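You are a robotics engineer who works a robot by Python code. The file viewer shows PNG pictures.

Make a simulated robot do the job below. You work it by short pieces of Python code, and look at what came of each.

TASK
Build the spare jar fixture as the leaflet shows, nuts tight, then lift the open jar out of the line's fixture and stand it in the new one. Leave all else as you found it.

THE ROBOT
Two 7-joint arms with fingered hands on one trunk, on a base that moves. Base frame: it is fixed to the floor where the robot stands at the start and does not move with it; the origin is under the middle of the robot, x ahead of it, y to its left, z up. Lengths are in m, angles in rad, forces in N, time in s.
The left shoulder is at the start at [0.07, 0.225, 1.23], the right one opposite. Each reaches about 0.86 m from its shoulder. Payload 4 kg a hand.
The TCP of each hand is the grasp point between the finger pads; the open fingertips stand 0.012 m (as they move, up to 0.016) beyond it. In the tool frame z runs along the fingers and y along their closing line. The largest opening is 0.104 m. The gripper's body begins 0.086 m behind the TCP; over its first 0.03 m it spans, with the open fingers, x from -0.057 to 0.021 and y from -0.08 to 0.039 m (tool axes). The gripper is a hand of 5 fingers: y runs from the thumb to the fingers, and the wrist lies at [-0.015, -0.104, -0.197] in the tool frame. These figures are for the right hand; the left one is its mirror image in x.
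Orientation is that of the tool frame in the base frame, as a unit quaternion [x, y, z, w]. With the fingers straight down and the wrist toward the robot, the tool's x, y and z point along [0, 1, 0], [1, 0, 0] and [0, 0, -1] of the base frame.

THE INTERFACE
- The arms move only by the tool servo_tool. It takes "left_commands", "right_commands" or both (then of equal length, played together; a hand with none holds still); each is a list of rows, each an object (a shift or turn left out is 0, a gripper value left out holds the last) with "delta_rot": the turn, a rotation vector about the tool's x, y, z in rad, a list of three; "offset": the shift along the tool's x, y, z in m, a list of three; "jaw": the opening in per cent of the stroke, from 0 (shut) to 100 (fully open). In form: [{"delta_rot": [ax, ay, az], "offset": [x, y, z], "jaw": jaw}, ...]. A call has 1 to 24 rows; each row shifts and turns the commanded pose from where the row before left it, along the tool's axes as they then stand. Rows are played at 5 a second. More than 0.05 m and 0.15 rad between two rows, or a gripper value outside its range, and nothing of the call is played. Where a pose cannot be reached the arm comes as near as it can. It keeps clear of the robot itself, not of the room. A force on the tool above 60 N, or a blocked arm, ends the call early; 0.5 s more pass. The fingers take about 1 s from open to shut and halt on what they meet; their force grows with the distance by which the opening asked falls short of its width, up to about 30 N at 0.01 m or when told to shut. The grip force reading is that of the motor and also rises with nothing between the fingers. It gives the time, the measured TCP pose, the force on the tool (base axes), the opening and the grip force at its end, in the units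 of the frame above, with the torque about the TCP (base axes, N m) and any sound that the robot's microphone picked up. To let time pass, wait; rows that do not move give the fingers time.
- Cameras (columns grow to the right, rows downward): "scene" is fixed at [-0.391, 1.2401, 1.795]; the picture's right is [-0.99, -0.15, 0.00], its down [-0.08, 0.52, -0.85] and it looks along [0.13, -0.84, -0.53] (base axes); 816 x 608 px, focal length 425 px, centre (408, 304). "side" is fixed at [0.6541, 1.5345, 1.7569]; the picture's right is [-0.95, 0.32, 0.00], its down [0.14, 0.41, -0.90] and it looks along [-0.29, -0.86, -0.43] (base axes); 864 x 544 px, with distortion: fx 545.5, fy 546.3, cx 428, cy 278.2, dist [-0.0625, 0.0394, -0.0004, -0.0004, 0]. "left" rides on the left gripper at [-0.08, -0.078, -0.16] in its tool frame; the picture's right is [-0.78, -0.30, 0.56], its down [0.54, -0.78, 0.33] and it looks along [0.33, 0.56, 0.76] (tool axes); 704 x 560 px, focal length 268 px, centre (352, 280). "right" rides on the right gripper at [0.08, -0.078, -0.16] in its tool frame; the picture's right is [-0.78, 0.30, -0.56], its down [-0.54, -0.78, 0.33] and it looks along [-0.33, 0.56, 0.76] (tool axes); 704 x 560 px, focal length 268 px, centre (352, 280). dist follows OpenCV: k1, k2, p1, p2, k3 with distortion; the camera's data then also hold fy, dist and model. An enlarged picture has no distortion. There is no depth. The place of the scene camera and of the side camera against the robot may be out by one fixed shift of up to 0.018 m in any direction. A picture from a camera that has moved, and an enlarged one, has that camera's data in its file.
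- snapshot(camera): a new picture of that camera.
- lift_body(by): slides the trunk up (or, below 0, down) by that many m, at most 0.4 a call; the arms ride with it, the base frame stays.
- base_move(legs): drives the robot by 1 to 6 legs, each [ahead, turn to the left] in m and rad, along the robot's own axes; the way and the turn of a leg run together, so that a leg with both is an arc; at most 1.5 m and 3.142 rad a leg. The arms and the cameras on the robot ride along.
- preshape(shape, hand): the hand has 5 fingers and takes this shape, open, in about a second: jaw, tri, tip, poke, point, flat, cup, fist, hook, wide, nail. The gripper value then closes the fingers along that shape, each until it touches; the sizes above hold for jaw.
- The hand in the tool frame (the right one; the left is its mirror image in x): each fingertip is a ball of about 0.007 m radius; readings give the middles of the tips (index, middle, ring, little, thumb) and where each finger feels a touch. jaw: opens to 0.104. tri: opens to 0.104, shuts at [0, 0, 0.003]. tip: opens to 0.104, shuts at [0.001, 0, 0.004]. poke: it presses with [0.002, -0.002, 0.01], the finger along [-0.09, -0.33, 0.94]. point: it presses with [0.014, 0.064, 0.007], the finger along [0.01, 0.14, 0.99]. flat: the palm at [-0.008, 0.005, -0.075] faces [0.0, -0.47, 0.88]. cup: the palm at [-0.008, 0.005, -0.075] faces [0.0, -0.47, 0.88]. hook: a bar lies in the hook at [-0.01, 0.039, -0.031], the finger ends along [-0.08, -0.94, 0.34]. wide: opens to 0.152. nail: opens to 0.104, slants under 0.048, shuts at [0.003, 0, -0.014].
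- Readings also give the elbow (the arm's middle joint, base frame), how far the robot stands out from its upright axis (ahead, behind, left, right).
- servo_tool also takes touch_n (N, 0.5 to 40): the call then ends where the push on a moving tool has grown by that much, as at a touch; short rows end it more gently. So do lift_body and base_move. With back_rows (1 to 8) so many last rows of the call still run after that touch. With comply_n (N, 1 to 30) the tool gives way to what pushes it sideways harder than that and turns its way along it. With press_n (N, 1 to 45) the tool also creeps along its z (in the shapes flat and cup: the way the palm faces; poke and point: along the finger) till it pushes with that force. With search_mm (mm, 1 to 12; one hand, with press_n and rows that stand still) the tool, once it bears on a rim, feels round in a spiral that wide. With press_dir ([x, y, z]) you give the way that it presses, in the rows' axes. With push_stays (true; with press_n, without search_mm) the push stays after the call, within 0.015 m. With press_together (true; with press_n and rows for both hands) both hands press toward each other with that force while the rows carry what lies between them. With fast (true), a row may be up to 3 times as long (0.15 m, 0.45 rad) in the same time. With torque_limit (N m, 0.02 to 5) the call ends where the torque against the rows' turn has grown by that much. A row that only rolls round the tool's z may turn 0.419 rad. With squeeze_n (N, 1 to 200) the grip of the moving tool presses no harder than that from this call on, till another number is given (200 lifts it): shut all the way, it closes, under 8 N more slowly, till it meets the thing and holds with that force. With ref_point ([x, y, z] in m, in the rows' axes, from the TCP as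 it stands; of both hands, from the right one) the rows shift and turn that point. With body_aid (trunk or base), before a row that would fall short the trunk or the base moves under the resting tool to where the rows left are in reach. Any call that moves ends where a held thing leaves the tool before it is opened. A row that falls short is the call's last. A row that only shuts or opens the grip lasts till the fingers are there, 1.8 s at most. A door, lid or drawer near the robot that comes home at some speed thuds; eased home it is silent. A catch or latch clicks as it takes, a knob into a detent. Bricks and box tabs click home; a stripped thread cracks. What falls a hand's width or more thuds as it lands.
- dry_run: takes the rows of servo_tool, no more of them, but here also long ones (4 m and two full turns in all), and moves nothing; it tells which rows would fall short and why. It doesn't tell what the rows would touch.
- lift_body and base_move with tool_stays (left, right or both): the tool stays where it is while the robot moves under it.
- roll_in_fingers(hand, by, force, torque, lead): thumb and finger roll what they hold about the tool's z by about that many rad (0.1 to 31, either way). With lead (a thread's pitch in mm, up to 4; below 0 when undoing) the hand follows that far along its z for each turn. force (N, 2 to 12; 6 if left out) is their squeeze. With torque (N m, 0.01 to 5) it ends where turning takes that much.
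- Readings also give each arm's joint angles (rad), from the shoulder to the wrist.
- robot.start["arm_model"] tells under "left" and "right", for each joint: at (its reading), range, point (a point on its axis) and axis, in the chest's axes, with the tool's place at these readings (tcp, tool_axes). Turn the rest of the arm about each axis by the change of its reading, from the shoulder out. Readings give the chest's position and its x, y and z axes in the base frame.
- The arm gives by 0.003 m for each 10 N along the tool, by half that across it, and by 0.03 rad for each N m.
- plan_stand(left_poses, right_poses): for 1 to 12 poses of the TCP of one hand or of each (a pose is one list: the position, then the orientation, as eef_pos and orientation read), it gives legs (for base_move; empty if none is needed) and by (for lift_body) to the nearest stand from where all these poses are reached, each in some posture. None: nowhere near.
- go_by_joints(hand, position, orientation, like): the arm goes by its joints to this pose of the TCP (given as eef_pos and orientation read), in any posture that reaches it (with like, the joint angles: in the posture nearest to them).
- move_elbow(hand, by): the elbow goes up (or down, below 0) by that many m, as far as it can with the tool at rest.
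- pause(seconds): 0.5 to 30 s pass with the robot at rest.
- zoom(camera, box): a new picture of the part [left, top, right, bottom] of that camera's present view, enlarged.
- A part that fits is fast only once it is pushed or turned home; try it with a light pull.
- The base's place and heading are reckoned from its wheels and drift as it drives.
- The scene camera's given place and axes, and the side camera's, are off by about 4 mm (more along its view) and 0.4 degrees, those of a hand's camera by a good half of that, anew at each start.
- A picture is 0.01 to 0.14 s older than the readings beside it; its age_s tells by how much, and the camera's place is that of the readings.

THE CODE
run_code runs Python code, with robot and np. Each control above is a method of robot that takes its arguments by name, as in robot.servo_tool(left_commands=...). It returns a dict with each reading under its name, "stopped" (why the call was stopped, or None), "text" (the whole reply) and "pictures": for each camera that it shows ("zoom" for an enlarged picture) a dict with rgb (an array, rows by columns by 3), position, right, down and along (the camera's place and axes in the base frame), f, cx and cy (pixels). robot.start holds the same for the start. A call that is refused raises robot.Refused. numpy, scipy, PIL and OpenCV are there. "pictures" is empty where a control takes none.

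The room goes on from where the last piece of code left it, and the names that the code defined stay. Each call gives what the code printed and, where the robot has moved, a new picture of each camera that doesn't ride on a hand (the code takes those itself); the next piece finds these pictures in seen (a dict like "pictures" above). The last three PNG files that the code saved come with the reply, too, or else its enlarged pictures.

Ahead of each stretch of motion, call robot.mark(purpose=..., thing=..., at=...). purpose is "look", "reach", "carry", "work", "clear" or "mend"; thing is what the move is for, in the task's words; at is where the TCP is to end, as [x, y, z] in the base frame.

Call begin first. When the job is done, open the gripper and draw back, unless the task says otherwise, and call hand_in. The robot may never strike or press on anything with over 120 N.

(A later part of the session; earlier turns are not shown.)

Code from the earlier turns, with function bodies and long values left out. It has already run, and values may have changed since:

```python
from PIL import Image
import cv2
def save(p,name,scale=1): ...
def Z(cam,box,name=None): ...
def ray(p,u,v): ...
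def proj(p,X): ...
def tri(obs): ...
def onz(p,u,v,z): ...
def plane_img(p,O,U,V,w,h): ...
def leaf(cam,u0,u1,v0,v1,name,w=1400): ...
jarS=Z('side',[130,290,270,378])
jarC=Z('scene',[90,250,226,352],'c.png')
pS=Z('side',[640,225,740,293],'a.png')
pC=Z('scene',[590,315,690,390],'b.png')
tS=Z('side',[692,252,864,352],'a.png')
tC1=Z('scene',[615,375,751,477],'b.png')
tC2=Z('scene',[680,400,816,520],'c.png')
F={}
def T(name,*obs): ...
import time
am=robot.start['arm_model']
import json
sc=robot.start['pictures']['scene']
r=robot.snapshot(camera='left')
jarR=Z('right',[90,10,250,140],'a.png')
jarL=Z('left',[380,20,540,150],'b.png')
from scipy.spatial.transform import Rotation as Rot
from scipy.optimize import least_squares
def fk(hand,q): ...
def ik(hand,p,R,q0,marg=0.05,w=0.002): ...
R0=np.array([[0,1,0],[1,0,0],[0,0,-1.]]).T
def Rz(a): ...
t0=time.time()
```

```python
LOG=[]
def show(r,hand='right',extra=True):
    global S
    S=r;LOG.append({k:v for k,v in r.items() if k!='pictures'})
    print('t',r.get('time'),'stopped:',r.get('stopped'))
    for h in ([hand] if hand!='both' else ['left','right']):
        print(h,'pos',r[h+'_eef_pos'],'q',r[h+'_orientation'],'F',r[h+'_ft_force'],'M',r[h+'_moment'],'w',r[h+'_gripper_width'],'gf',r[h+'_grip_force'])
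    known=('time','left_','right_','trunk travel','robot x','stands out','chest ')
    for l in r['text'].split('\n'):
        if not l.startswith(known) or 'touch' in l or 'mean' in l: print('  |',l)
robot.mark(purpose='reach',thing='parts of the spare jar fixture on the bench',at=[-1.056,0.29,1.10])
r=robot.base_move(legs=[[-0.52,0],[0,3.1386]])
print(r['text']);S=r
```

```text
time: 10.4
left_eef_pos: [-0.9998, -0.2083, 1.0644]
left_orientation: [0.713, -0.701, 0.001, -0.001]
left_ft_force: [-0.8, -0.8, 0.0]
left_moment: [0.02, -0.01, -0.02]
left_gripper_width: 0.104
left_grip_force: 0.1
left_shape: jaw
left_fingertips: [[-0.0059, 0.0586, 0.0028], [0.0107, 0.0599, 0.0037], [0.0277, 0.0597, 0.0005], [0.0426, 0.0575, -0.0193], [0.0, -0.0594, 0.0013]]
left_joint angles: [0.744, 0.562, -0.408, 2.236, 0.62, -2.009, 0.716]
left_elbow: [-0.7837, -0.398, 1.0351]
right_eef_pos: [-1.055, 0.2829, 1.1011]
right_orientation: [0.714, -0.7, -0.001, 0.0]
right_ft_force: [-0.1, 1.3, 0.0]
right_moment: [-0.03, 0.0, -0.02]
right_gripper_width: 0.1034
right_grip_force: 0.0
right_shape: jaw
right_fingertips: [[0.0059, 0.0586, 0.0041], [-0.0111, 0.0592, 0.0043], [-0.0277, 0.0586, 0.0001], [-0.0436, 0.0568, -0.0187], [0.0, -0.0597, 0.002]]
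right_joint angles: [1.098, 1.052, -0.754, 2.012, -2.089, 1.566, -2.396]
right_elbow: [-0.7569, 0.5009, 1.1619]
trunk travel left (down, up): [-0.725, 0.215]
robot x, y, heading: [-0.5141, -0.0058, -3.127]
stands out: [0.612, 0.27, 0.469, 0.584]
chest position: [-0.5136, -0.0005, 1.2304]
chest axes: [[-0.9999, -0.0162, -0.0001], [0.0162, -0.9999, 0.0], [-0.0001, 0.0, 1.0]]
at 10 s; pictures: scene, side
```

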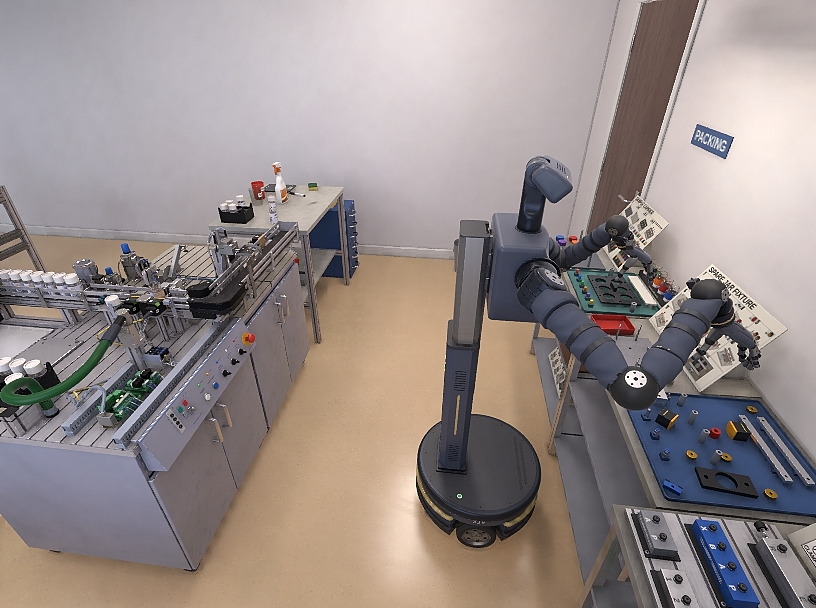

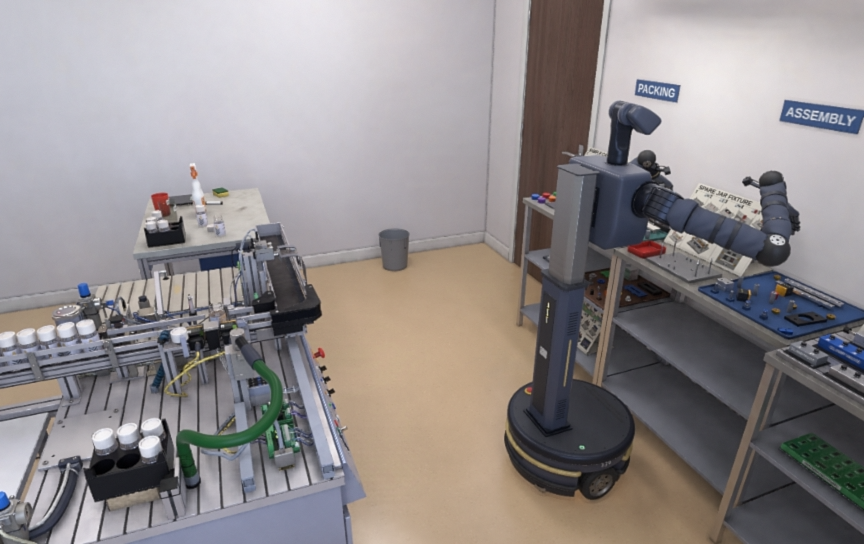

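```python
def snap(cam,name=None,scale=1):
    p=robot.snapshot(camera=cam)['pictures'][cam]
    if name: save(p,name,scale)
    return p
R1=snap('right','a.png',1.5);L1=snap('left','b.png',1.5)
for p in (R1,L1): print({k:v for k,v in p.items() if k!='rgb'})
```

```text
{'position': array([-0.9767,  0.2037,  1.259 ]), 'right': array([-0.3086,  0.7709,  0.5571]), 'down': array([ 0.7681,  0.5476, -0.3321]), 'along': array([-0.5611,  0.3254, -0.7612]), 'f': 267.5, 'cx': 352.0, 'cy': 280.0, 'age_s': 0.031}
{'position': array([-0.925 , -0.1269,  1.2254]), 'right': array([ 0.2838,  0.7818, -0.5553]), 'down': array([ 0.7866, -0.5211, -0.3315]), 'along': array([-0.5485, -0.3427, -0.7627]), 'f': 267.5, 'cx': 352.0, 'cy': 280.0, 'age_s': 0.022}
at 10 s; pictures: a.png, b.png
```

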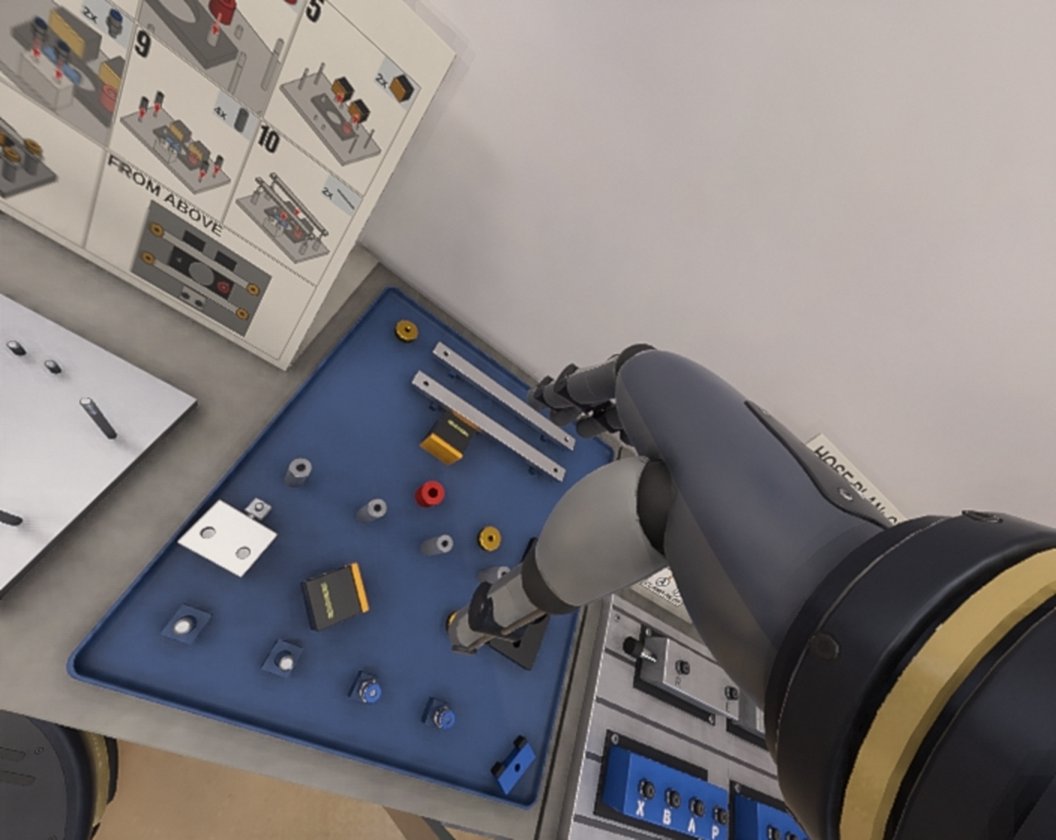

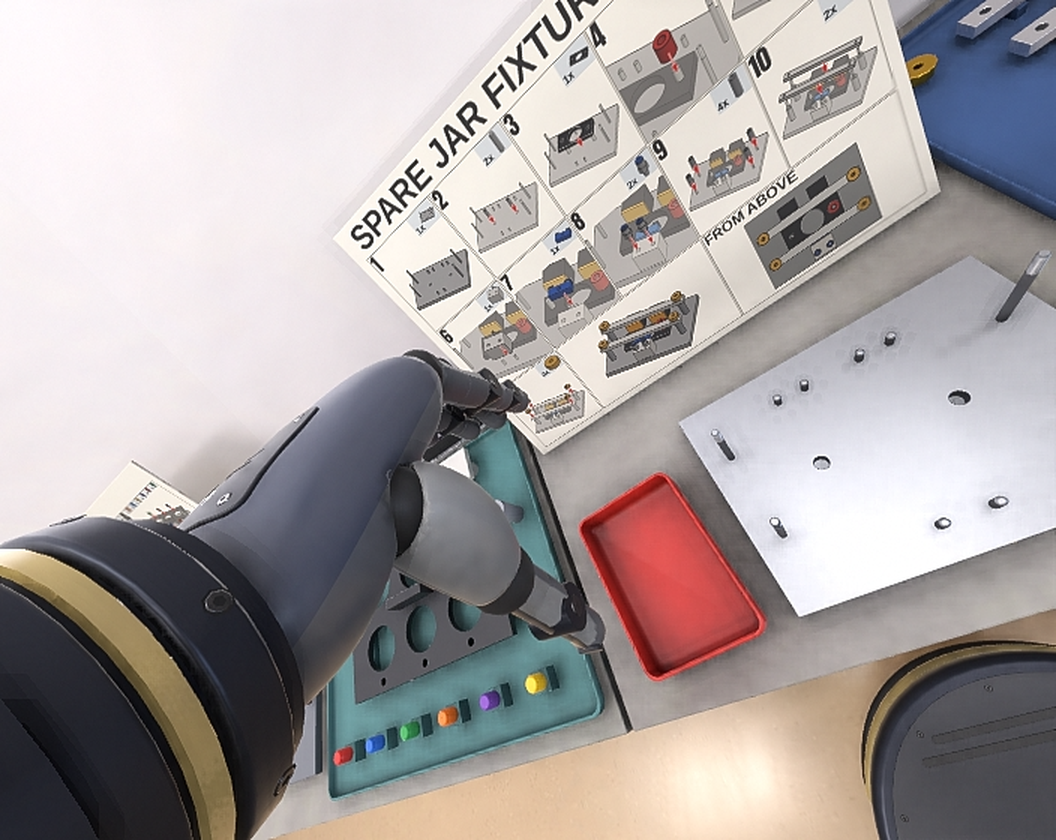

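```python
a=Z('left',[315,150,435,245],'a.png')
b=Z('left',[385,100,505,195],'b.png')
c=Z('left',[480,90,600,200],'c.png')
```

```text
at 10 s; pictures: a.png, b.png, c.png
```

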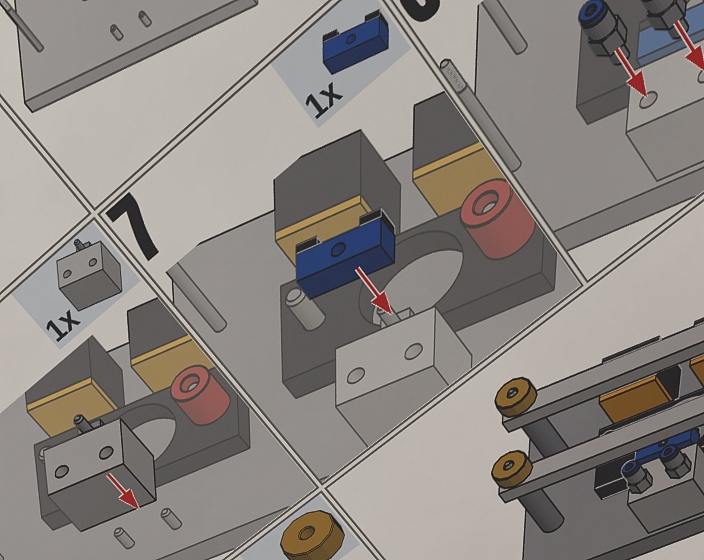

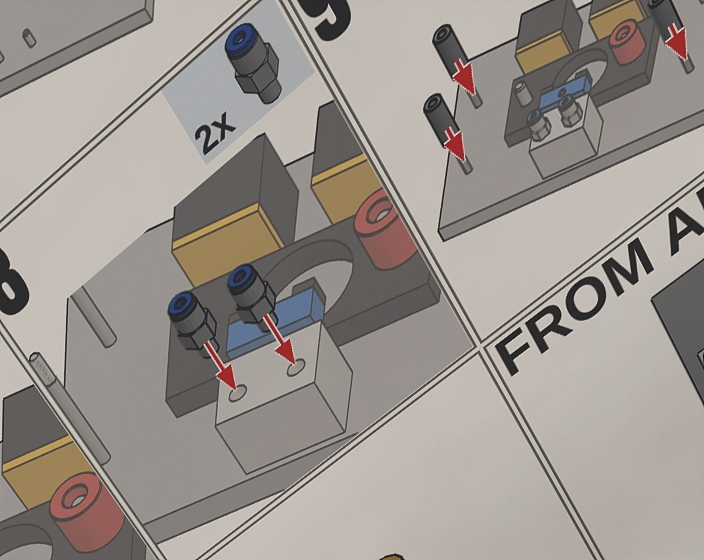

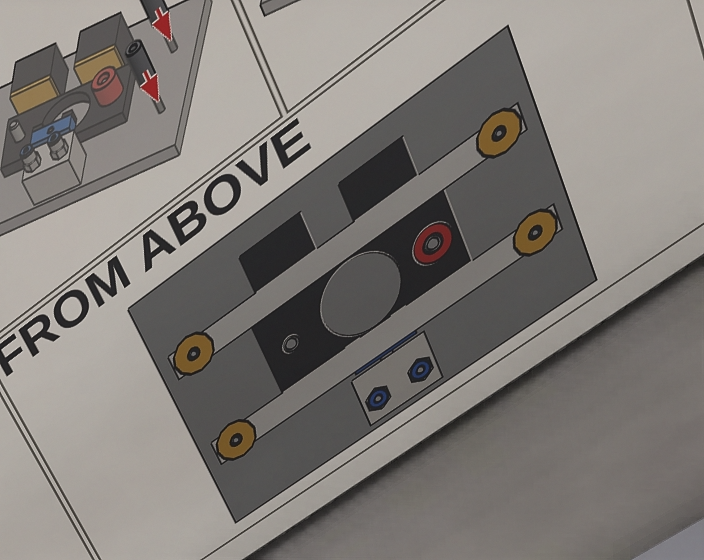

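```python
L1a=Z('left',[440,240,620,420],'a.png')
L1b=Z('left',[540,160,704,370],'b.png')
L1c=Z('left',[570,0,704,107],'c.png')
```

```text
at 10 s; pictures: a.png, b.png, c.png
```

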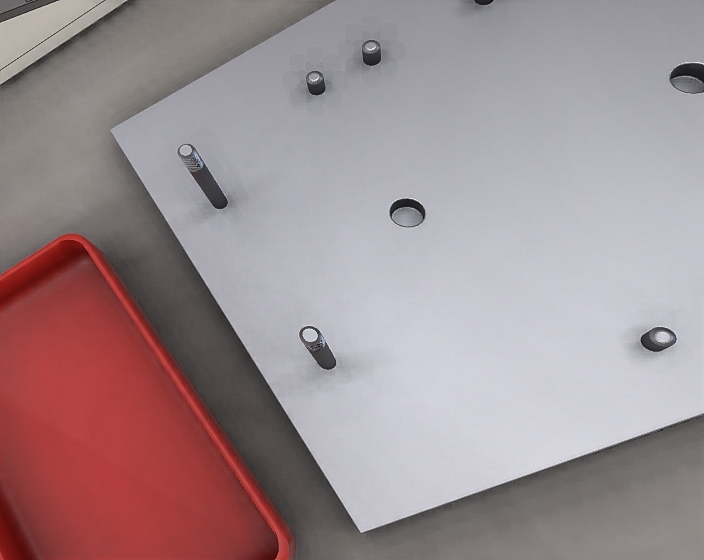

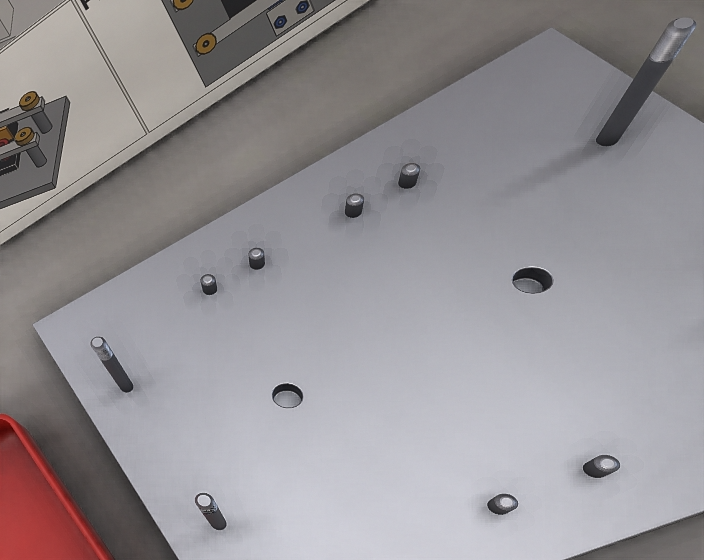

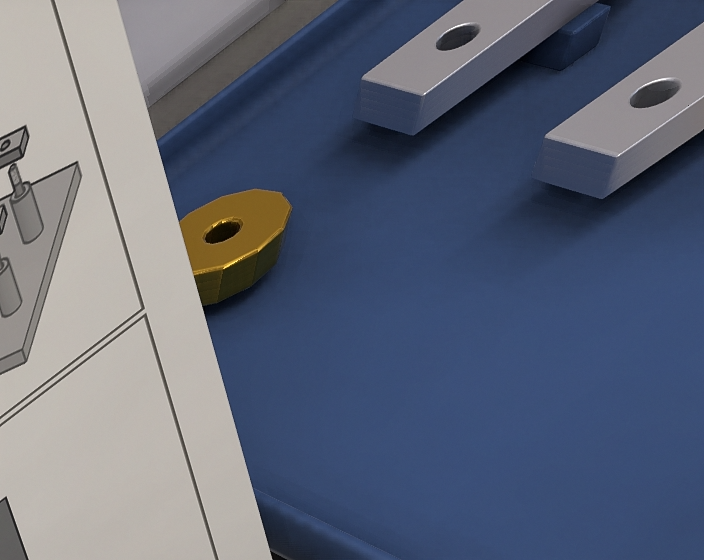

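```python
R1a=Z('right',[0,210,150,360],'a.png')
R1b=Z('right',[95,295,265,460],'b.png')
R1c=Z('right',[230,205,400,380],'c.png')
R1d=Z('right',[215,400,385,540])
```

```text
at 10 s; pictures: a.png, b.png, c.png
```

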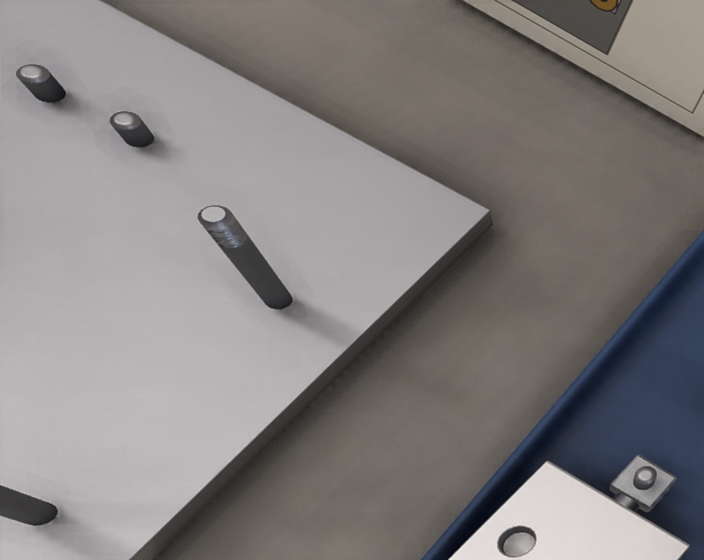

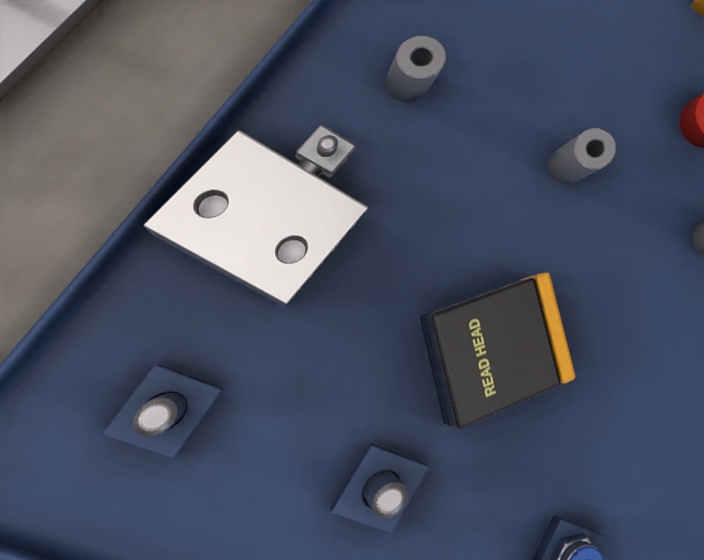

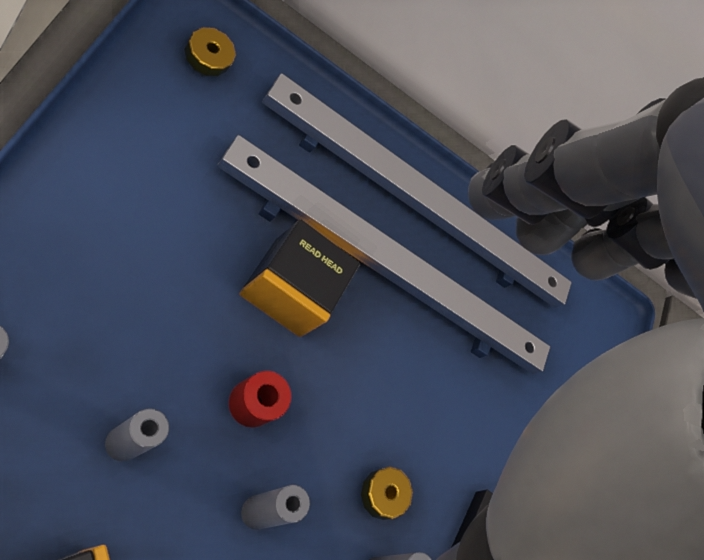

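```python
OBS=[]  # (name, pic, u, v, sigma px)
def tag(p,cam,grp): p['cam']=cam;p['grp']=grp;return p
for p in (pS,tS): tag(p,'side','side')
for p in (pC,tC1,tC2): tag(p,'scene','scene')
for p in (L1,L1a,L1b,L1c): tag(p,'left','L1')
for p in (R1,R1a,R1b,R1c,R1d): tag(p,'right','R1')
def add(p,s=1.0,**kw):
    for n,(u,v) in kw.items(): OBS.append((n,p,u,v,s))
add(pS,1.5,pl_FL=(78,262),pl_FR=(420,444),pl_BR=(694,389),pl_BL=(336,218),studFL=(210,142),studBL=(314,126),studFR=(501,281),studBR=(611,260),holeL=(310.5,290),holeR=(445.5,358),pinC1=(258,310),pinC2=(301,333),pinH1=(405,256),pinH2=(437,271),pinH4=(533,318))
add(pC,1.5,pl_FL=(83,159),pl_FR=(233,501),pl_BR=(685,538),pl_BL=(477,187),studFL=(254,70),studBL=(417,82),studFR=(399,346),studBR=(583,359),holeL=(328.5,270),holeR=(399,403),pinC1=(202,280),pinC2=(222,322),pinH1=(474,264),pinH2=(492,294),pinH3=(528,355),pinH4=(546,388))
add(tS,1.5,dow1=(122,177),dow2=(200,216),fit1=(281,266),fit2=(368,311),cylh1=(150,160),cylh2=(176,173),cylpin=(198,160),sp1=(245,147),sp2=(326,185),sp3=(411,224),sp4=(502,266),nut1=(421,309),nut3=(427,144),nut4=(698,338),nest1=(518,354),nest2=(624,338),jaw=(470,408),r1a=(436,173),r1b=(689,287),r2a=(484,163),r2b=(739,275))
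add(tC1,1.5,dow1=(157,102),dow2=(207,203),fit1=(257,324),fit2=(317,447),cylh1=(252,86),cylh2=(266,123),cylpin=(327,111),sp1=(418,118),sp2=(480,221),sp3=(549,334),sp4=(624,460),nut1=(461,470),nut2=(668,486),red=(605,331))
add(tC2,1.5,nut3=(493,45),nut4=(589,472),nest1=(260,388),nest2=(466,427),jaw=(91,438),r1a=(453,93),r1b=(665,386),r2a=(548,104),r2b=(776,400))
add(L1a,1,pl_BL=(111,129),pl_FL=(361,532),studBL=(186,150.5),studFL=(310,334),holeL=(407.5,212.5),pinH1=(315,77),pinH2=(371,46.5),pinC1=(663,337))
add(L1b,1,pl_BR=(553,28),studBR=(684,23),holeR=(532.5,280),pinH3=(355.5,199),pinH4=(411,169),pinC2=(607,464))
add(L1c,1.5,nut3=(223,231),r2a=(458,37),r1a=(655,93))
add(R1a,1,pl_BR=(490,210),studBR=(213,214),pinH3=(31,72),pinH4=(123,118.5),cylpin=(645,474),cylh1=(517,541))
add(R1b,1,cylh1=(211,203.5),cylh2=(291.5,249.5),cylpin=(327.5,144),dow1=(153,417),dow2=(389.5,500),sp1=(421.5,56),sp2=(595,148))
add(R1c,1,nut3=(213,47),r2a=(295.5,98.5),r1a=(253,162),r2b=(552.5,282),r1b=(529.5,347),red=(268,395),sp2=(149,428),sp3=(293,503),nut2=(391,492))
CAL={c:np.zeros(6) for c in ('left','right','scene','side')}
GRP={}
def camR(p): return np.array([p['right'],p['down'],p['along']],float).T
def orth(R):
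    u,_,vt=np.linalg.svd(R);return u@vt
def cpose(p,cal=None,grp=None):
    cal=CAL[p['cam']] if cal is None else cal
    g=GRP.get(p.get('grp'),np.zeros(6)) if grp is None else grp
    if 'R' not in p: p['R']=orth(camR(p))
    R=p['R'];d=cal+g
    return np.array(p['position'])+R@d[:3], R@Rot.from_rotvec(d[3:]).as_matrix()
def cproj(p,X,cal=None,grp=None):
    o,R=cpose(p,cal,grp);Y=(np.asarray(X,float)-o)@R
    return np.stack([p['cx']+p['f']*Y[...,0]/Y[...,2],p['cy']+p['f']*Y[...,1]/Y[...,2]],-1)
def cray(p,u,v):
    o,R=cpose(p);d=R@np.array([(u-p['cx'])/p['f'],(v-p['cy'])/p['f'],1]);return o,d/np.linalg.norm(d)
def cz(p,u,v,z):
    o,d=cray(p,u,v);return o+d*(z-o[2])/d[2]
def ctri(*obs):
    A=np.zeros((3,3));b=np.zeros(3);rs=[cray(*o) for o in obs]
    for o,d in rs:
        M=np.eye(3)-np.outer(d,d);A+=M;b+=M@o
    X=np.linalg.solve(A,b)
    return X,np.array([np.linalg.norm(np.cross(X-o,d)) for o,d in rs])
KNOWN=[] # (pic,u,v,X,sigma)
CONS=[]  # functions of dict of points -> residual list
def BA(verbose=True):
    names=sorted({o[0] for o in OBS});cams=list(CAL);grps=sorted({o[1]['grp'] for o in OBS if o[1]['cam'] in('left','right')}|{k[0]['grp'] for k in KNOWN})
    for n in names:
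        if n not in F:
            o=[x for x in OBS if x[0]==n];F[n]=ctri(*[(x[1],x[2],x[3]) for x in o])[0] if len(o)>1 else cz(o[0][1],o[0][2],o[0][3],0.86)
    x0=np.concatenate([CAL[c] for c in cams]+[GRP.get(g,np.zeros(6)) for g in grps]+[F[n] for n in names])
    nc=len(cams)*6;ng=len(grps)*6;ni={n:i for i,n in enumerate(names)}
    pics={}
    for o in OBS: pics.setdefault(id(o[1]),[o[1],[],[],[]]);e=pics[id(o[1])];e[1].append(ni[o[0]]);e[2].append(o[2:4]);e[3].append(o[4])
    def f(x,det=False):
        cal={c:x[i*6:i*6+6] for i,c in enumerate(cams)};gr={g:x[nc+i*6:nc+i*6+6] for i,g in enumerate(grps)}
        P=x[nc+ng:].reshape(-1,3);res=[];D=[]
        for p,ii,uv,s in pics.values():
            e=cproj(p,P[ii],cal[p['cam']],gr.get(p['grp'],np.zeros(6)))-np.array(uv)
            res.append((e/np.array(s)[:,None]).ravel())
            if det: D+=[(names[i],p['grp'],ee) for i,ee in zip(ii,e)]
        for p,u,v,X,s in KNOWN:
            e=cproj(p,X,cal[p['cam']],np.zeros(6))-np.array([u,v]);res.append(e/s)
            if det: D.append(('known',p['grp'],e))
        for c in cams:
            res.append(cal[c]/(np.r_[[0.002]*3,[0.004]*3] if c in('left','right') else np.r_[[0.02]*3,[0.012]*3]))
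        for g in grps: res.append(gr[g]/np.r_[[0.0003]*3,[0.0012]*3])
        Pd={n:P[i] for n,i in ni.items()}
        for c in CONS: res.append(np.atleast_1d(c(Pd)))
        res.append(((P-x0[nc+ng:].reshape(-1,3))/0.1).ravel())
        return D if det else np.concatenate(res)
    s=least_squares(f,x0,x_scale=0.001,loss='soft_l1',f_scale=2.0,max_nfev=30)
    x=s.x
    for i,c in enumerate(cams): CAL[c]=x[i*6:i*6+6].copy()
    for i,g in enumerate(grps): GRP[g]=x[nc+i*6:nc+i*6+6].copy()
    for n in names: F[n]=x[nc+ng:].reshape(-1,3)[ni[n]].copy()
    D=f(x,True)
    print('rms',np.sqrt(np.mean([d[2]**2 for d in D])),'bad',[(d[0],d[1],d[2].round(1)) for d in D if np.abs(d[2]).max()>2.5])
    for c in cams: print(c,CAL[c])
    if verbose:
        for n in names: print(n,F[n])
CONS.append(lambda P:[(P[n][2]-P['holeL'][2])/0.0003 for n in('holeR','pl_FL','pl_FR','pl_BL','pl_BR')])
CONS.append(lambda P:[(P[n][2]-P['studFL'][2])/0.0003 for n in('studFR','studBL','studBR')])
CONS.append(lambda P:[(P[n][2]-P['sp1'][2])/0.0003 for n in('sp2','sp3','sp4')]+[(P[n][2]-P['nut1'][2])/0.0003 for n in('nut2','nut3','nut4')]+[(P[n][2]-P['r1a'][2])/0.0003 for n in('r1b','r2a','r2b')]+[(P[n][2]-P['pinH1'][2])/0.0003 for n in('pinH2','pinH3','pinH4','pinC1','pinC2')]+[(P['dow1'][2]-P['dow2'][2])/0.0003,(P['cylh1'][2]-P['cylh2'][2])/0.0003])
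t0=time.time();BA();print(time.time()-t0)
```

```text
rms 1.049982980739664 bad [('pinC2', 'scene', array([-2.6,  0. ])), ('r1a', 'side', array([5.3, 0.9])), ('r1b', 'side', array([-1.1, -2.6])), ('r2a', 'side', array([5.9, 1.6])), ('red', 'scene', array([-0.1, -4.5]))]
left [-0.0139  0.0162  0.0075 -0.0063 -0.0064 -0.0056]
right [-0.0138 -0.0082 -0.0003  0.0066 -0.0091 -0.0075]
scene [-0.0043  0.      0.0016  0.0032  0.004   0.0032]
side [-0.0031 -0.0001  0.0008  0.0029  0.0026  0.0066]
cylh1 [-1.0059  0.1454  0.8716]
cylh2 [-1.0036  0.1734  0.8716]
cylpin [-1.0369  0.1617  0.8733]
dow1 [-0.95    0.1714  0.8769]
dow2 [-0.9518  0.243   0.8769]
fit1 [-0.9547  0.3145  0.87  ]
fit2 [-0.9571  0.3852  0.8692]
holeL [-1.0012 -0.0972  0.8474]
holeR [-1.003  -0.0041  0.8474]
jaw [-0.9412  0.484   0.8495]
nest1 [-1.0352  0.4422  0.8507]
nest2 [-1.1271  0.4496  0.8495]
nut1 [-1.0279  0.3722  0.8508]
nut2 [-1.1157  0.3673  0.8508]
nut3 [-1.2783  0.1663  0.8508]
nut4 [-1.1721  0.4688  0.8509]
pinC1 [-0.9352 -0.0647  0.8594]
pinC2 [-0.9357 -0.0344  0.8594]
pinH1 [-1.0594 -0.095   0.8595]
pinH2 [-1.0598 -0.073   0.8595]
pinH3 [-1.0604 -0.0305  0.8595]
pinH4 [-1.0608 -0.0083  0.8595]
pl_BL [-1.0877 -0.173   0.8474]
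pl_BR [-1.0918  0.0691  0.8474]
pl_FL [-0.912  -0.1702  0.8473]
pl_FR [-0.9175  0.0717  0.8473]
r1a [-1.2291  0.2176  0.8553]
r1b [-1.2335  0.4143  0.8552]
r2a [-1.2797  0.218   0.8554]
r2b [-1.2836  0.4147  0.8552]
red [-1.1219  0.2835  0.8621]
sp1 [-1.0758  0.1688  0.881 ]
sp2 [-1.077   0.2403  0.881 ]
sp3 [-1.0788  0.3116  0.881 ]
sp4 [-1.0806  0.3832  0.881 ]
studBL [-1.0358 -0.1502  0.917 ]
studBR [-1.039   0.0485  0.9171]
studFL [-0.9656 -0.149   0.9171]
studFR [-0.9696  0.0496  0.9171]
6.9669694900512695
at 10 s; pictures: none, as the robot has not moved
```

```python
OBS[:]=[o for o in OBS if not(o[0] in('r1a','r2a') and o[1]['cam']=='side')]
def wdelta(c):
    p=pS if c=='side' else pC
    R=orth(camR(p));return R@CAL[c][:3],R@CAL[c][3:],np.array(p['position'])
def BA(verbose=True,nfev=40):
    names=sorted({o[0] for o in OBS});cams=list(CAL);grps=sorted({o[1]['grp'] for o in OBS if o[1]['cam'] in('left','right')}|{k[0]['grp'] for k in KNOWN})
    for n in names:
        if n not in F:
            o=[x for x in OBS if x[0]==n];F[n]=ctri(*[(x[1],x[2],x[3]) for x in o])[0] if len(o)>1 else cz(o[0][1],o[0][2],o[0][3],0.86)
    x0=np.concatenate([CAL[c] for c in cams]+[GRP.get(g,np.zeros(6)) for g in grps]+[F[n] for n in names]+[DRIFT])
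    nc=len(cams)*6;ng=len(grps)*6;ni={n:i for i,n in enumerate(names)}
    pics={}
    for o in OBS: pics.setdefault(id(o[1]),[o[1],[],[],[]]);e=pics[id(o[1])];e[1].append(ni[o[0]]);e[2].append(o[2:4]);e[3].append(o[4])
    def rob(e): return np.sign(e)*np.sqrt(2*4*(np.sqrt(1+e*e/4)-1))
    RF={'side':(orth(camR(pS)),np.array(pS['position'])),'scene':(orth(camR(pC)),np.array(pC['position']))}
    def f(x,det=False):
        cal={c:x[i*6:i*6+6] for i,c in enumerate(cams)};gr={g:x[nc+i*6:nc+i*6+6] for i,g in enumerate(grps)}
        P=x[nc+ng:-4].reshape(-1,3);dr=x[-4:];res=[];D=[]
        for p,ii,uv,s in pics.values():
            e=cproj(p,P[ii],cal[p['cam']],gr.get(p['grp'],np.zeros(6)))-np.array(uv)
            res.append(rob((e/np.array(s)[:,None]).ravel()))
            if det: D+=[(names[i],p['grp'],ee) for i,ee in zip(ii,e)]
        for p,u,v,X,s in KNOWN:
            e=cproj(p,X,cal[p['cam']],np.zeros(6))-np.array([u,v]);res.append(e/s)
            if det: D.append(('known',p['grp'],e))
        for c in cams:
            if c in RF:
                R,o=RF[c];w=np.array([0,0,dr[3]]);t=dr[:3]+np.cross(w,o-np.array([-0.5,0,0]))
                res.append((cal[c]-np.r_[R.T@t,R.T@w])/np.r_[[0.004]*3,[0.006]*3])
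            else: res.append(cal[c]/np.r_[[0.002]*3,[0.004]*3])
        res.append(dr/np.array([0.03,0.03,0.015,0.03]))
        for g in grps: res.append(gr[g]/np.r_[[0.0003]*3,[0.0012]*3])
        Pd={n:P[i] for n,i in ni.items()}
        for c in CONS: res.append(np.atleast_1d(c(Pd)))
        res.append(((P-x0[nc+ng:-4].reshape(-1,3))/0.5).ravel())
        return D if det else np.concatenate(res)
    s=least_squares(f,x0,x_scale=0.001,max_nfev=nfev,method='trf')
    x=s.x
    for i,c in enumerate(cams): CAL[c]=x[i*6:i*6+6].copy()
    for i,g in enumerate(grps): GRP[g]=x[nc+i*6:nc+i*6+6].copy()
    for n in names: F[n]=x[nc+ng:-4].reshape(-1,3)[ni[n]].copy()
    DRIFT[:]=x[-4:]
    D=f(x,True)
    print('cost',s.cost,'rms',np.sqrt(np.mean([d[2]**2 for d in D])),'bad',[(d[0],d[1],d[2].round(1)) for d in D if np.abs(d[2]).max()>2.5])
    for c in cams: print(c,CAL[c])
    print('drift',DRIFT)
    if verbose:
        for n in names: print(n,F[n])
DRIFT=np.zeros(4)
for c in CAL: CAL[c][:]=0
GRP.clear()
t0=time.time();BA();print(time.time()-t0)
```

```text
cost 14.311649728604227 rms 0.46006751814769165 bad [('r1b', 'side', array([-0.8, -2.7]))]
left [-0.0006  0.0004 -0.0001 -0.0015 -0.0014 -0.0006]
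right [ 0.0003  0.0003  0.0006 -0.0028  0.002  -0.0011]
scene [-0.038  -0.0092 -0.0042 -0.0023  0.026   0.0117]
side [-0.0509 -0.0095  0.0091  0.0015  0.0286  0.0151]
drift [-0.0006  0.0072  0.0071 -0.03  ]
cylh1 [-1.0057  0.1655  0.8767]
cylh2 [-1.0029  0.1933  0.8767]
cylpin [-1.0363  0.1823  0.8785]
dow1 [-0.9494  0.1902  0.8817]
dow2 [-0.9499  0.2618  0.8817]
fit1 [-0.9496  0.3341  0.8758]
fit2 [-0.9509  0.4043  0.8746]
holeL [-1.0043 -0.0743  0.8539]
holeR [-1.0048  0.0181  0.8539]
jaw [-0.9335  0.5023  0.8542]
nest1 [-1.029   0.4626  0.8557]
nest2 [-1.122   0.4716  0.8541]
nut1 [-1.0232  0.3923  0.8558]
nut2 [-1.1119  0.3897  0.8558]
nut3 [-1.2785  0.1919  0.8557]
nut4 [-1.1669  0.4918  0.8558]
pinC1 [-0.9382 -0.043   0.8659]
pinC2 [-0.9382 -0.013   0.8659]
pinH1 [-1.0624 -0.0713  0.8659]
pinH2 [-1.0625 -0.0495  0.8659]
pinH3 [-1.0626 -0.0073  0.8659]
pinH4 [-1.0627  0.0146  0.8659]
pl_BL [-1.0919 -0.1482  0.8539]
pl_BR [-1.0925  0.0919  0.8538]
pl_FL [-0.9164 -0.1479  0.8539]
pl_FR [-0.9167  0.0922  0.8539]
r1a [-1.2286  0.2424  0.8605]
r1b [-1.2295  0.4392  0.8605]
r2a [-1.2794  0.2436  0.8605]
r2b [-1.28    0.4406  0.8605]
red [-1.1205  0.306   0.8646]
sp1 [-1.0751  0.19    0.8862]
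sp2 [-1.0751  0.2614  0.8862]
sp3 [-1.0757  0.3328  0.8862]
sp4 [-1.0757  0.4046  0.8863]
studBL [-1.0392 -0.1266  0.9237]
studBR [-1.0399  0.0701  0.9238]
studFL [-0.9693 -0.1264  0.9238]
studFR [-0.9691  0.0711  0.9238]
4.625452995300293
at 10 s; pictures: none, as the robot has not moved
```

```python
def pose(h,r=None):
    r=r or S
    return np.array(r[h+'_eef_pos'],float),Rot.from_quat(r[h+'_orientation']).as_matrix()
def chest(r=None):
    r=r or S
    return np.array(r['chest position']),orth(np.array(r['chest axes']).T)
def ikw(h,p,R,q0=None,**k):
    c,Rc=chest();q0=np.array(S[h+'_joint angles']) if q0 is None else q0
    return ik(h,Rc.T@(p-c),Rc.T@R,q0,**k)
RD=Rz(np.pi)@R0   # fingers down, wrist toward robot (heading pi)
def RY(deg): return Rz(np.radians(deg))@RD
camL=np.array([-0.08,-0.078,-0.16]);CL=orth(np.array([[-0.78,-0.30,0.56],[0.54,-0.78,0.33],[0.33,0.56,0.76]]).T)
tgt=np.array([-1.004,-0.028,0.885])
for cpos in ([-0.99,-0.45,1.08],[-0.95,-0.45,1.10]):
  for yaw in (-45,-60,-75,-90):
    for pitch in (0,20,35):
        R=RY(yaw)@Rot.from_euler('x',-np.radians(pitch)).as_matrix()
        p=np.array(cpos)-R@camL
        Y=(tgt-np.array(cpos))@(R@CL);uv=np.array([352,280])+267.5*Y[:2]/Y[2]
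        q,e=ikw('left',p,R)
        c,Rc=chest();pts=fk('left',q)[2]@Rc.T+c
        print(cpos,yaw,pitch,p.round(3),uv.round(0),round(e,4),q.round(2),'elb',pts[3].round(2))
```

```text
[-0.99, -0.45, 1.08] -45 0 [-1.102 -0.451  0.92 ] [ 638. -113.] 0.0001 [ 0.68  0.7  -0.04  1.11  1.14 -1.52 -1.  ] elb [-0.75 -0.44  1.05]
[-0.99, -0.45, 1.08] -45 20 [-1.137 -0.416  0.956] [694.  30.] 0.0001 [ 0.66  0.58  0.18  1.11  1.25 -1.46 -1.1 ] elb [-0.76 -0.41  1.03]
[-0.99, -0.45, 1.08] -45 35 [-1.157 -0.396  0.994] [765. 109.] 0.0001 [ 0.67  0.48  0.35  1.1   1.33 -1.46 -1.19] elb [-0.77 -0.39  1.02]
[-0.99, -0.45, 1.08] -60 0 [-1.098 -0.422  0.92 ] [492. -25.] 0.0001 [ 0.75  0.65 -0.09  1.05  1.17 -1.64 -1.21] elb [-0.77 -0.43  1.05]
[-0.99, -0.45, 1.08] -60 20 [-1.123 -0.379  0.956] [550.  98.] 0.0001 [ 0.73  0.55  0.14  1.03  1.29 -1.64 -1.26] elb [-0.78 -0.4   1.03]
[-0.99, -0.45, 1.08] -60 35 [-1.137 -0.355  0.994] [602. 171.] 0.0001 [ 0.74  0.46  0.31  1.02  1.38 -1.65 -1.3 ] elb [-0.79 -0.38  1.03]
[-0.99, -0.45, 1.08] -75 0 [-1.087 -0.395  0.92 ] [398.  44.] 0.0001 [ 0.79  0.62 -0.13  1.03  1.2  -1.76 -1.39] elb [-0.78 -0.42  1.05]
[-0.99, -0.45, 1.08] -75 20 [-1.1   -0.347  0.956] [460. 150.] 0.0001 [ 0.78  0.51  0.09  0.99  1.33 -1.81 -1.4 ] elb [-0.79 -0.39  1.04]
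[-0.99, -0.45, 1.08] -75 35 [-1.108 -0.32   0.994] [506. 216.] 0.0001 [ 0.79  0.44  0.26  0.96  1.42 -1.85 -1.38] elb [-0.8  -0.37  1.03]
[-0.99, -0.45, 1.08] -90 0 [-1.07  -0.372  0.92 ] [332. 105.] 0.0001 [ 0.8   0.6  -0.18  1.04  1.23 -1.89 -1.55] elb [-0.79 -0.41  1.05]
[-0.99, -0.45, 1.08] -90 20 [-1.07  -0.322  0.956] [397. 195.] 0.0001 [ 0.79  0.51 -0.01  0.99  1.42 -1.96 -1.5 ] elb [-0.8  -0.39  1.04]
[-0.99, -0.45, 1.08] -90 35 [-1.07  -0.294  0.994] [439. 256.] 0.0001 [ 0.79  0.49  0.05  0.96  1.63 -1.96 -1.43] elb [-0.8  -0.39  1.04]
[-0.95, -0.45, 1.1] -45 0 [-1.062 -0.451  0.94 ] [575. -53.] 0.0001 [ 0.54  0.74  0.07  1.33  1.17 -1.59 -0.91] elb [-0.72 -0.45  1.03]
[-0.95, -0.45, 1.1] -45 20 [-1.097 -0.416  0.976] [634.  75.] 0.0001 [ 0.54  0.59  0.28  1.32  1.26 -1.54 -1.  ] elb [-0.73 -0.42  1.01]
[-0.95, -0.45, 1.1] -45 35 [-1.117 -0.396  1.014] [698. 150.] 0.0001 [ 0.57  0.48  0.43  1.32  1.34 -1.53 -1.07] elb [-0.75 -0.39  1.  ]
[-0.95, -0.45, 1.1] -60 0 [-1.058 -0.422  0.94 ] [458.  18.] 0.0001 [ 0.61  0.71  0.01  1.28  1.22 -1.71 -1.11] elb [-0.74 -0.44  1.04]
[-0.95, -0.45, 1.1] -60 20 [-1.083 -0.379  0.976] [517. 130.] 0.0001 [ 0.6   0.56  0.23  1.27  1.33 -1.71 -1.15] elb [-0.75 -0.41  1.01]
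[-0.95, -0.45, 1.1] -60 35 [-1.097 -0.355  1.014] [568. 200.] 0.0001 [ 0.63  0.46  0.39  1.25  1.41 -1.72 -1.17] elb [-0.76 -0.38  1.  ]
[-0.95, -0.45, 1.1] -75 0 [-1.047 -0.395  0.94 ] [379.  78.] 0.0001 [ 0.65  0.68 -0.04  1.27  1.27 -1.83 -1.27] elb [-0.75 -0.44  1.04]
[-0.95, -0.45, 1.1] -75 20 [-1.06  -0.347  0.976] [441. 176.] 0.0001 [ 0.65  0.53  0.18  1.24  1.39 -1.88 -1.26] elb [-0.76 -0.4   1.02]
[-0.95, -0.45, 1.1] -75 35 [-1.068 -0.32   1.014] [485. 240.] 0.0001 [ 0.67  0.43  0.34  1.22  1.47 -1.91 -1.23] elb [-0.78 -0.37  1.01]
[-0.95, -0.45, 1.1] -90 0 [-1.03  -0.372  0.94 ] [321. 135.] 0.0001 [ 0.67  0.65 -0.09  1.29  1.31 -1.95 -1.43] elb [-0.76 -0.43  1.04]
[-0.95, -0.45, 1.1] -90 20 [-1.03  -0.322  0.976] [384. 218.] 0.0001 [ 0.66  0.59  0.02  1.24  1.56 -1.96 -1.35] elb [-0.76 -0.41  1.03]
[-0.95, -0.45, 1.1] -90 35 [-1.03  -0.294  1.014] [424. 277.] 0.0001 [ 0.66  0.53  0.11  1.22  1.74 -1.96 -1.28] elb [-0.77 -0.4   1.02]
at 10 s; pictures: none, as the robot has not moved
```

```python
def smooth_path(p0,R0_,wps,blend=0.03,n=400):
    # wps: list of (p,R); rounded corners; returns dense samples
    P=[np.array(p0,float)]+[np.array(w[0],float) for w in wps];Rs=[R0_]+[w[1] for w in wps]
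    L=[max(np.linalg.norm(P[i+1]-P[i]),0.33*np.linalg.norm(Rot.from_matrix(Rs[i].T@Rs[i+1]).as_rotvec()),1e-6) for i in range(len(P)-1)]
    s=np.r_[0,np.cumsum(L)]
    def at(t):
        t=min(max(t,0),s[-1]);i=min(np.searchsorted(s,t,side='right')-1,len(L)-1);a=(t-s[i])/L[i]
        return P[i]+a*(P[i+1]-P[i]),Rs[i]@Rot.from_rotvec(a*Rot.from_matrix(Rs[i].T@Rs[i+1]).as_rotvec()).as_matrix()
    def bl(t):
        for i in range(1,len(L)):
            b=min(blend,L[i-1]*0.5,L[i]*0.5)
            if abs(t-s[i])<b:
                a=(t-s[i]+b)/(2*b);pa,Ra=at(s[i]-b);pc,Rc=at(s[i]+b)
                p=(1-a)**2*pa+2*a*(1-a)*P[i]+a*a*pc
                ra=Rot.from_matrix(Rs[i].T@Ra).as_rotvec();rc=Rot.from_matrix(Rs[i].T@Rc).as_rotvec()
                return p,Rs[i]@Rot.from_rotvec((1-a)**2*ra+a*a*rc).as_matrix()
        return at(t)
    return bl,s[-1]
def mkrows(h,wps,step=0.04,n=None,jaw=None,blend=0.03,ease=True,start=None,jaw_from=0.0):
    p0,Rr=pose(h) if start is None else start
    bl,L=smooth_path(p0,Rr,wps,blend)
    k=n or max(1,int(np.ceil(L/step))+(2 if ease and L>step*0.6 else 0))
    while True:
        v=np.ones(k)
        if ease and k>=4: v[0]=0.45;v[-1]=0.3;v[-2]=0.7
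        elif ease and k>=2: v[-1]=0.5
        t=np.cumsum(v)/v.sum()*L
        rows=[];p,R=p0,Rr;ok=True
        for i,tt in enumerate(t):
            pn,Rn=bl(tt);off=R.T@(pn-p);dr=Rot.from_matrix(R.T@Rn).as_rotvec()
            if np.linalg.norm(off)>0.0495 or np.linalg.norm(dr)>0.148: ok=False;break
            row={'offset':off.tolist(),'delta_rot':dr.tolist()}
            if jaw is not None and i>=int(jaw_from*k): row['jaw']=float(jaw)
            rows.append(row);p,R=pn,Rn
        if ok: return rows
        k+=1
def J(w): return float(np.clip(w/0.104*100,0,100))
def servo(h,rows,quiet=False,**kw):
    for i in range(0,len(rows),24):
        r=robot.servo_tool(**{h+'_commands':rows[i:i+24]},**kw)
        if r.get('stopped'): break
    show(r,h);return r
def move(h,wps,step=0.04,n=None,jaw=None,blend=0.03,ease=True,jaw_from=0.0,**kw):
    r=servo(h,mkrows(h,wps,step,n,jaw,blend,ease,jaw_from=jaw_from),**kw)
    p,R=pose(h);print('  err mm',((p-wps[-1][0])*1000).round(1),'deg',np.degrees(Rot.from_matrix(R@wps[-1][1].T).as_rotvec()).round(2));return r
def dry(h,rows):
    r=robot.dry_run(**{h+'_commands':rows[:24]});print(r['text'])
V=lambda *a: np.array(a,float)
robot.mark(purpose='reach',thing='first dowel',at=[-0.949,0.190,0.877])
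r=robot.preshape(shape='tri',hand='right');show(r);print(r['right_fingertips'])
RLp=RY(-72)@Rot.from_euler('x',-np.radians(30)).as_matrix();pLp=V(-0.97,-0.45,1.08)-RLp@camL;print(pLp)
rowsL=mkrows('left',[(pLp,RLp)],n=14)
rowsR=mkrows('right',[(V(-0.9494,0.1902,0.935),RD)],n=len(rowsL),jaw=J(0.032))
print(len(rowsL),len(rowsR));dry('left',rowsL);dry('right',rowsR)
```

```text
t 11.3 stopped: None
right pos [-1.0547, 0.2834, 1.1009] q [0.713, -0.701, -0.001, 0.0] F [-0.4, 0.1, 0.8] M [0.01, 0.02, 0.01] w 0.1022 gf 0.1
[[0.0089, 0.0579, 0.003], [-0.0085, 0.0589, 0.0034], [-0.0249, -0.0079, -0.0497], [-0.0369, -0.0098, -0.056], [0.0, -0.0597, 0.002]]
[-1.0917 -0.3344  0.9804]
14 14
every row is in reach
left fingertips at the last pose, as now bent (base frame): [[-1.102, -0.284, 1.008], [-1.118, -0.288, 1.007], [-1.134, -0.295, 1.011], [-1.144, -0.311, 1.026], [-1.076, -0.383, 0.95]]
every row is in reach
right fingertips at the last pose, as now bent (base frame): [[-1.007, 0.181, 0.932], [-1.008, 0.199, 0.931], [-0.941, 0.215, 0.985], [-0.94, 0.227, 0.991], [-0.89, 0.19, 0.934]]
at 11 s; pictures: scene, side
```

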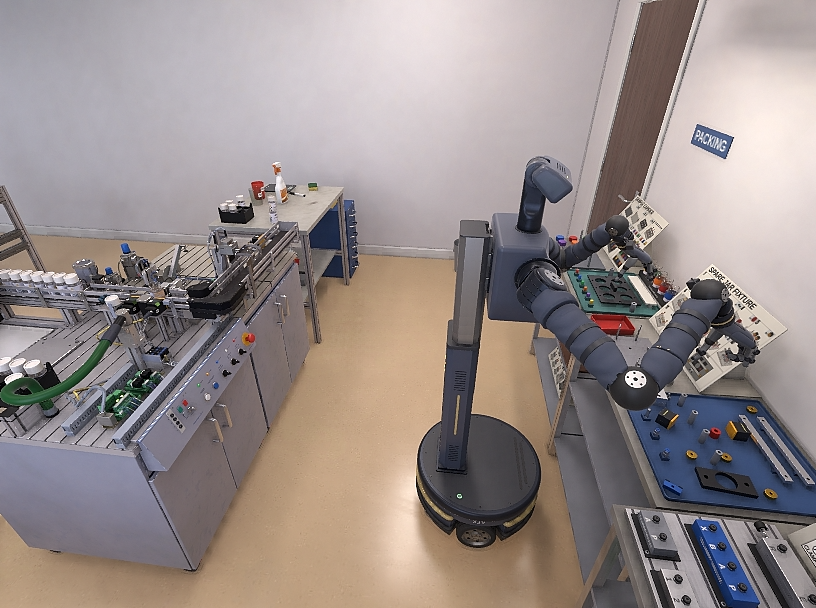

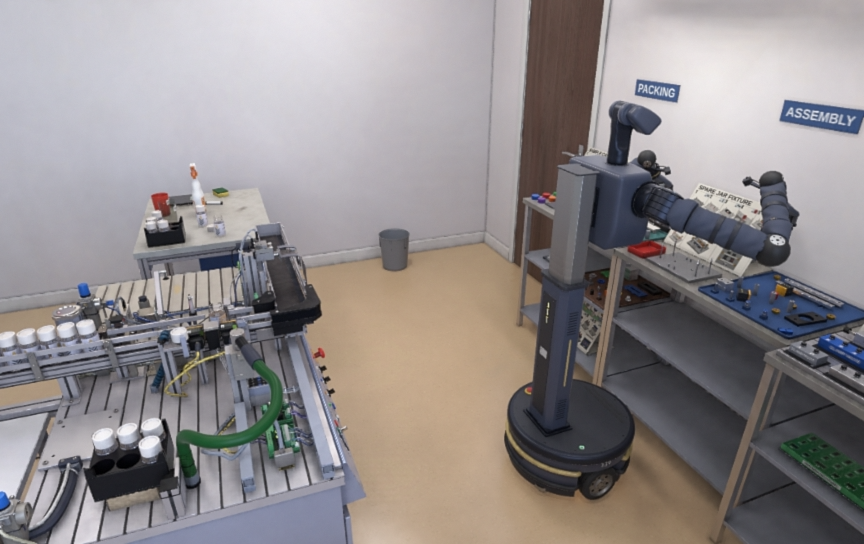

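```python
r=robot.servo_tool(left_commands=rowsL,right_commands=rowsR);show(r,'both')
print(r['right_fingertips'],r['right_joint angles'],r['right_elbow'],r['chest position'])
NG=[1]
def grp():
    return None
def hz(cam,X,size=118,name=None):
    p0=snap(cam);p0['cam']=cam
    u,v=cproj(p0,X) if np.ndim(X)==1 and len(X)==3 else X
    H,W=p0['rgb'].shape[:2];w=size;h=size*H/W
    l=min(max(u-w/2,0),W-w);t=min(max(v-h/2,0),H-h)
    p=Z(cam,[int(round(l)),int(round(t)),int(round(l+w)),int(round(t+h))])
    g=cam if cam in('scene','side') else cam[0].upper()+'@'+','.join('%.4f'%x for x in p['position'])
    tag(p,cam,g)
    if name: save(p,name)
    return p
def overlay(p,name,pts=(),lines=(),scale=1.5):
    im=np.array(Image.fromarray(np.asarray(p['rgb']).astype(np.uint8)).resize((int(p['rgb'].shape[1]*scale),int(p['rgb'].shape[0]*scale)),Image.LANCZOS))
    def px(X): 
        q=cproj(p,X)*scale;return q
    for X in pts:
        u,v=px(X)
        if abs(u)<5000 and abs(v)<5000: cv2.drawMarker(im,(int(round(u)),int(round(v))),(0,255,0),cv2.MARKER_CROSS,9,1)
    for Ls in lines:
        q=px(np.array(Ls));cv2.polylines(im,[np.round(q*16).astype(np.int32)],False,(255,0,255),1,cv2.LINE_AA,4)
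    Image.fromarray(im).save(name)
def circ(c,r,R=np.eye(3)):
    a=np.linspace(0,2*np.pi,49);return np.array(c)+np.stack([r*np.cos(a),r*np.sin(a),0*a],1)@R.T
def tips(h='right'):
    p,R=pose(h);return np.array(S[h+'_fingertips'])@R.T+p
def ballring(p,c,r=0.007):
    o,_=cpose(p);d=(c-o)/np.linalg.norm(c-o);a=np.cross(d,[0,0,1]);a/=np.linalg.norm(a);b=np.cross(d,a)
    return circ(c,r,np.array([a,b,d]).T)
R2=snap('right');tag(R2,'right','x');overlay(R2,'a.png',pts=list(F.values())+list(tips()))
L2=snap('left');tag(L2,'left','x');overlay(L2,'b.png',pts=list(F.values()))
R2a=hz('right',(pose('right')[0]+F['dow1'])/2,150);overlay(R2a,'c.png',pts=[F['dow1']],lines=[ballring(R2a,t) for t in tips()[[0,1,4]]])
```

```text
t 15.4 stopped: None
left pos [-1.0907, -0.3369, 0.9799] q [-0.151, 0.954, 0.257, -0.042] F [0.0, 0.8, 0.3] M [-0.01, 0.0, -0.05] w 0.104 gf 0.1
right pos [-0.9495, 0.1905, 0.9354] q [-0.707, 0.707, 0.001, -0.001] F [0.2, -0.8, -0.7] M [0.04, 0.02, 0.0] w 0.0322 gf 0.0
  | left joints allow a turn about the tool's z of: [1.571, -4.189]
  | right joints allow a turn about the tool's z of: [0.524, -0.873]
[[0.0081, 0.0223, 0.0044], [-0.0082, 0.0227, 0.0042], [-0.025, -0.0074, -0.0559], [-0.037, -0.0085, -0.0612], [0.0, -0.024, 0.0029]] [0.705, 0.995, -1.011, 2.381, -2.627, 1.504, -1.939] [-0.7234, 0.4887, 1.0885] [-0.5136, -0.0006, 1.2308]
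at 15 s; pictures: scene, side, a.png, b.png, c.png
```

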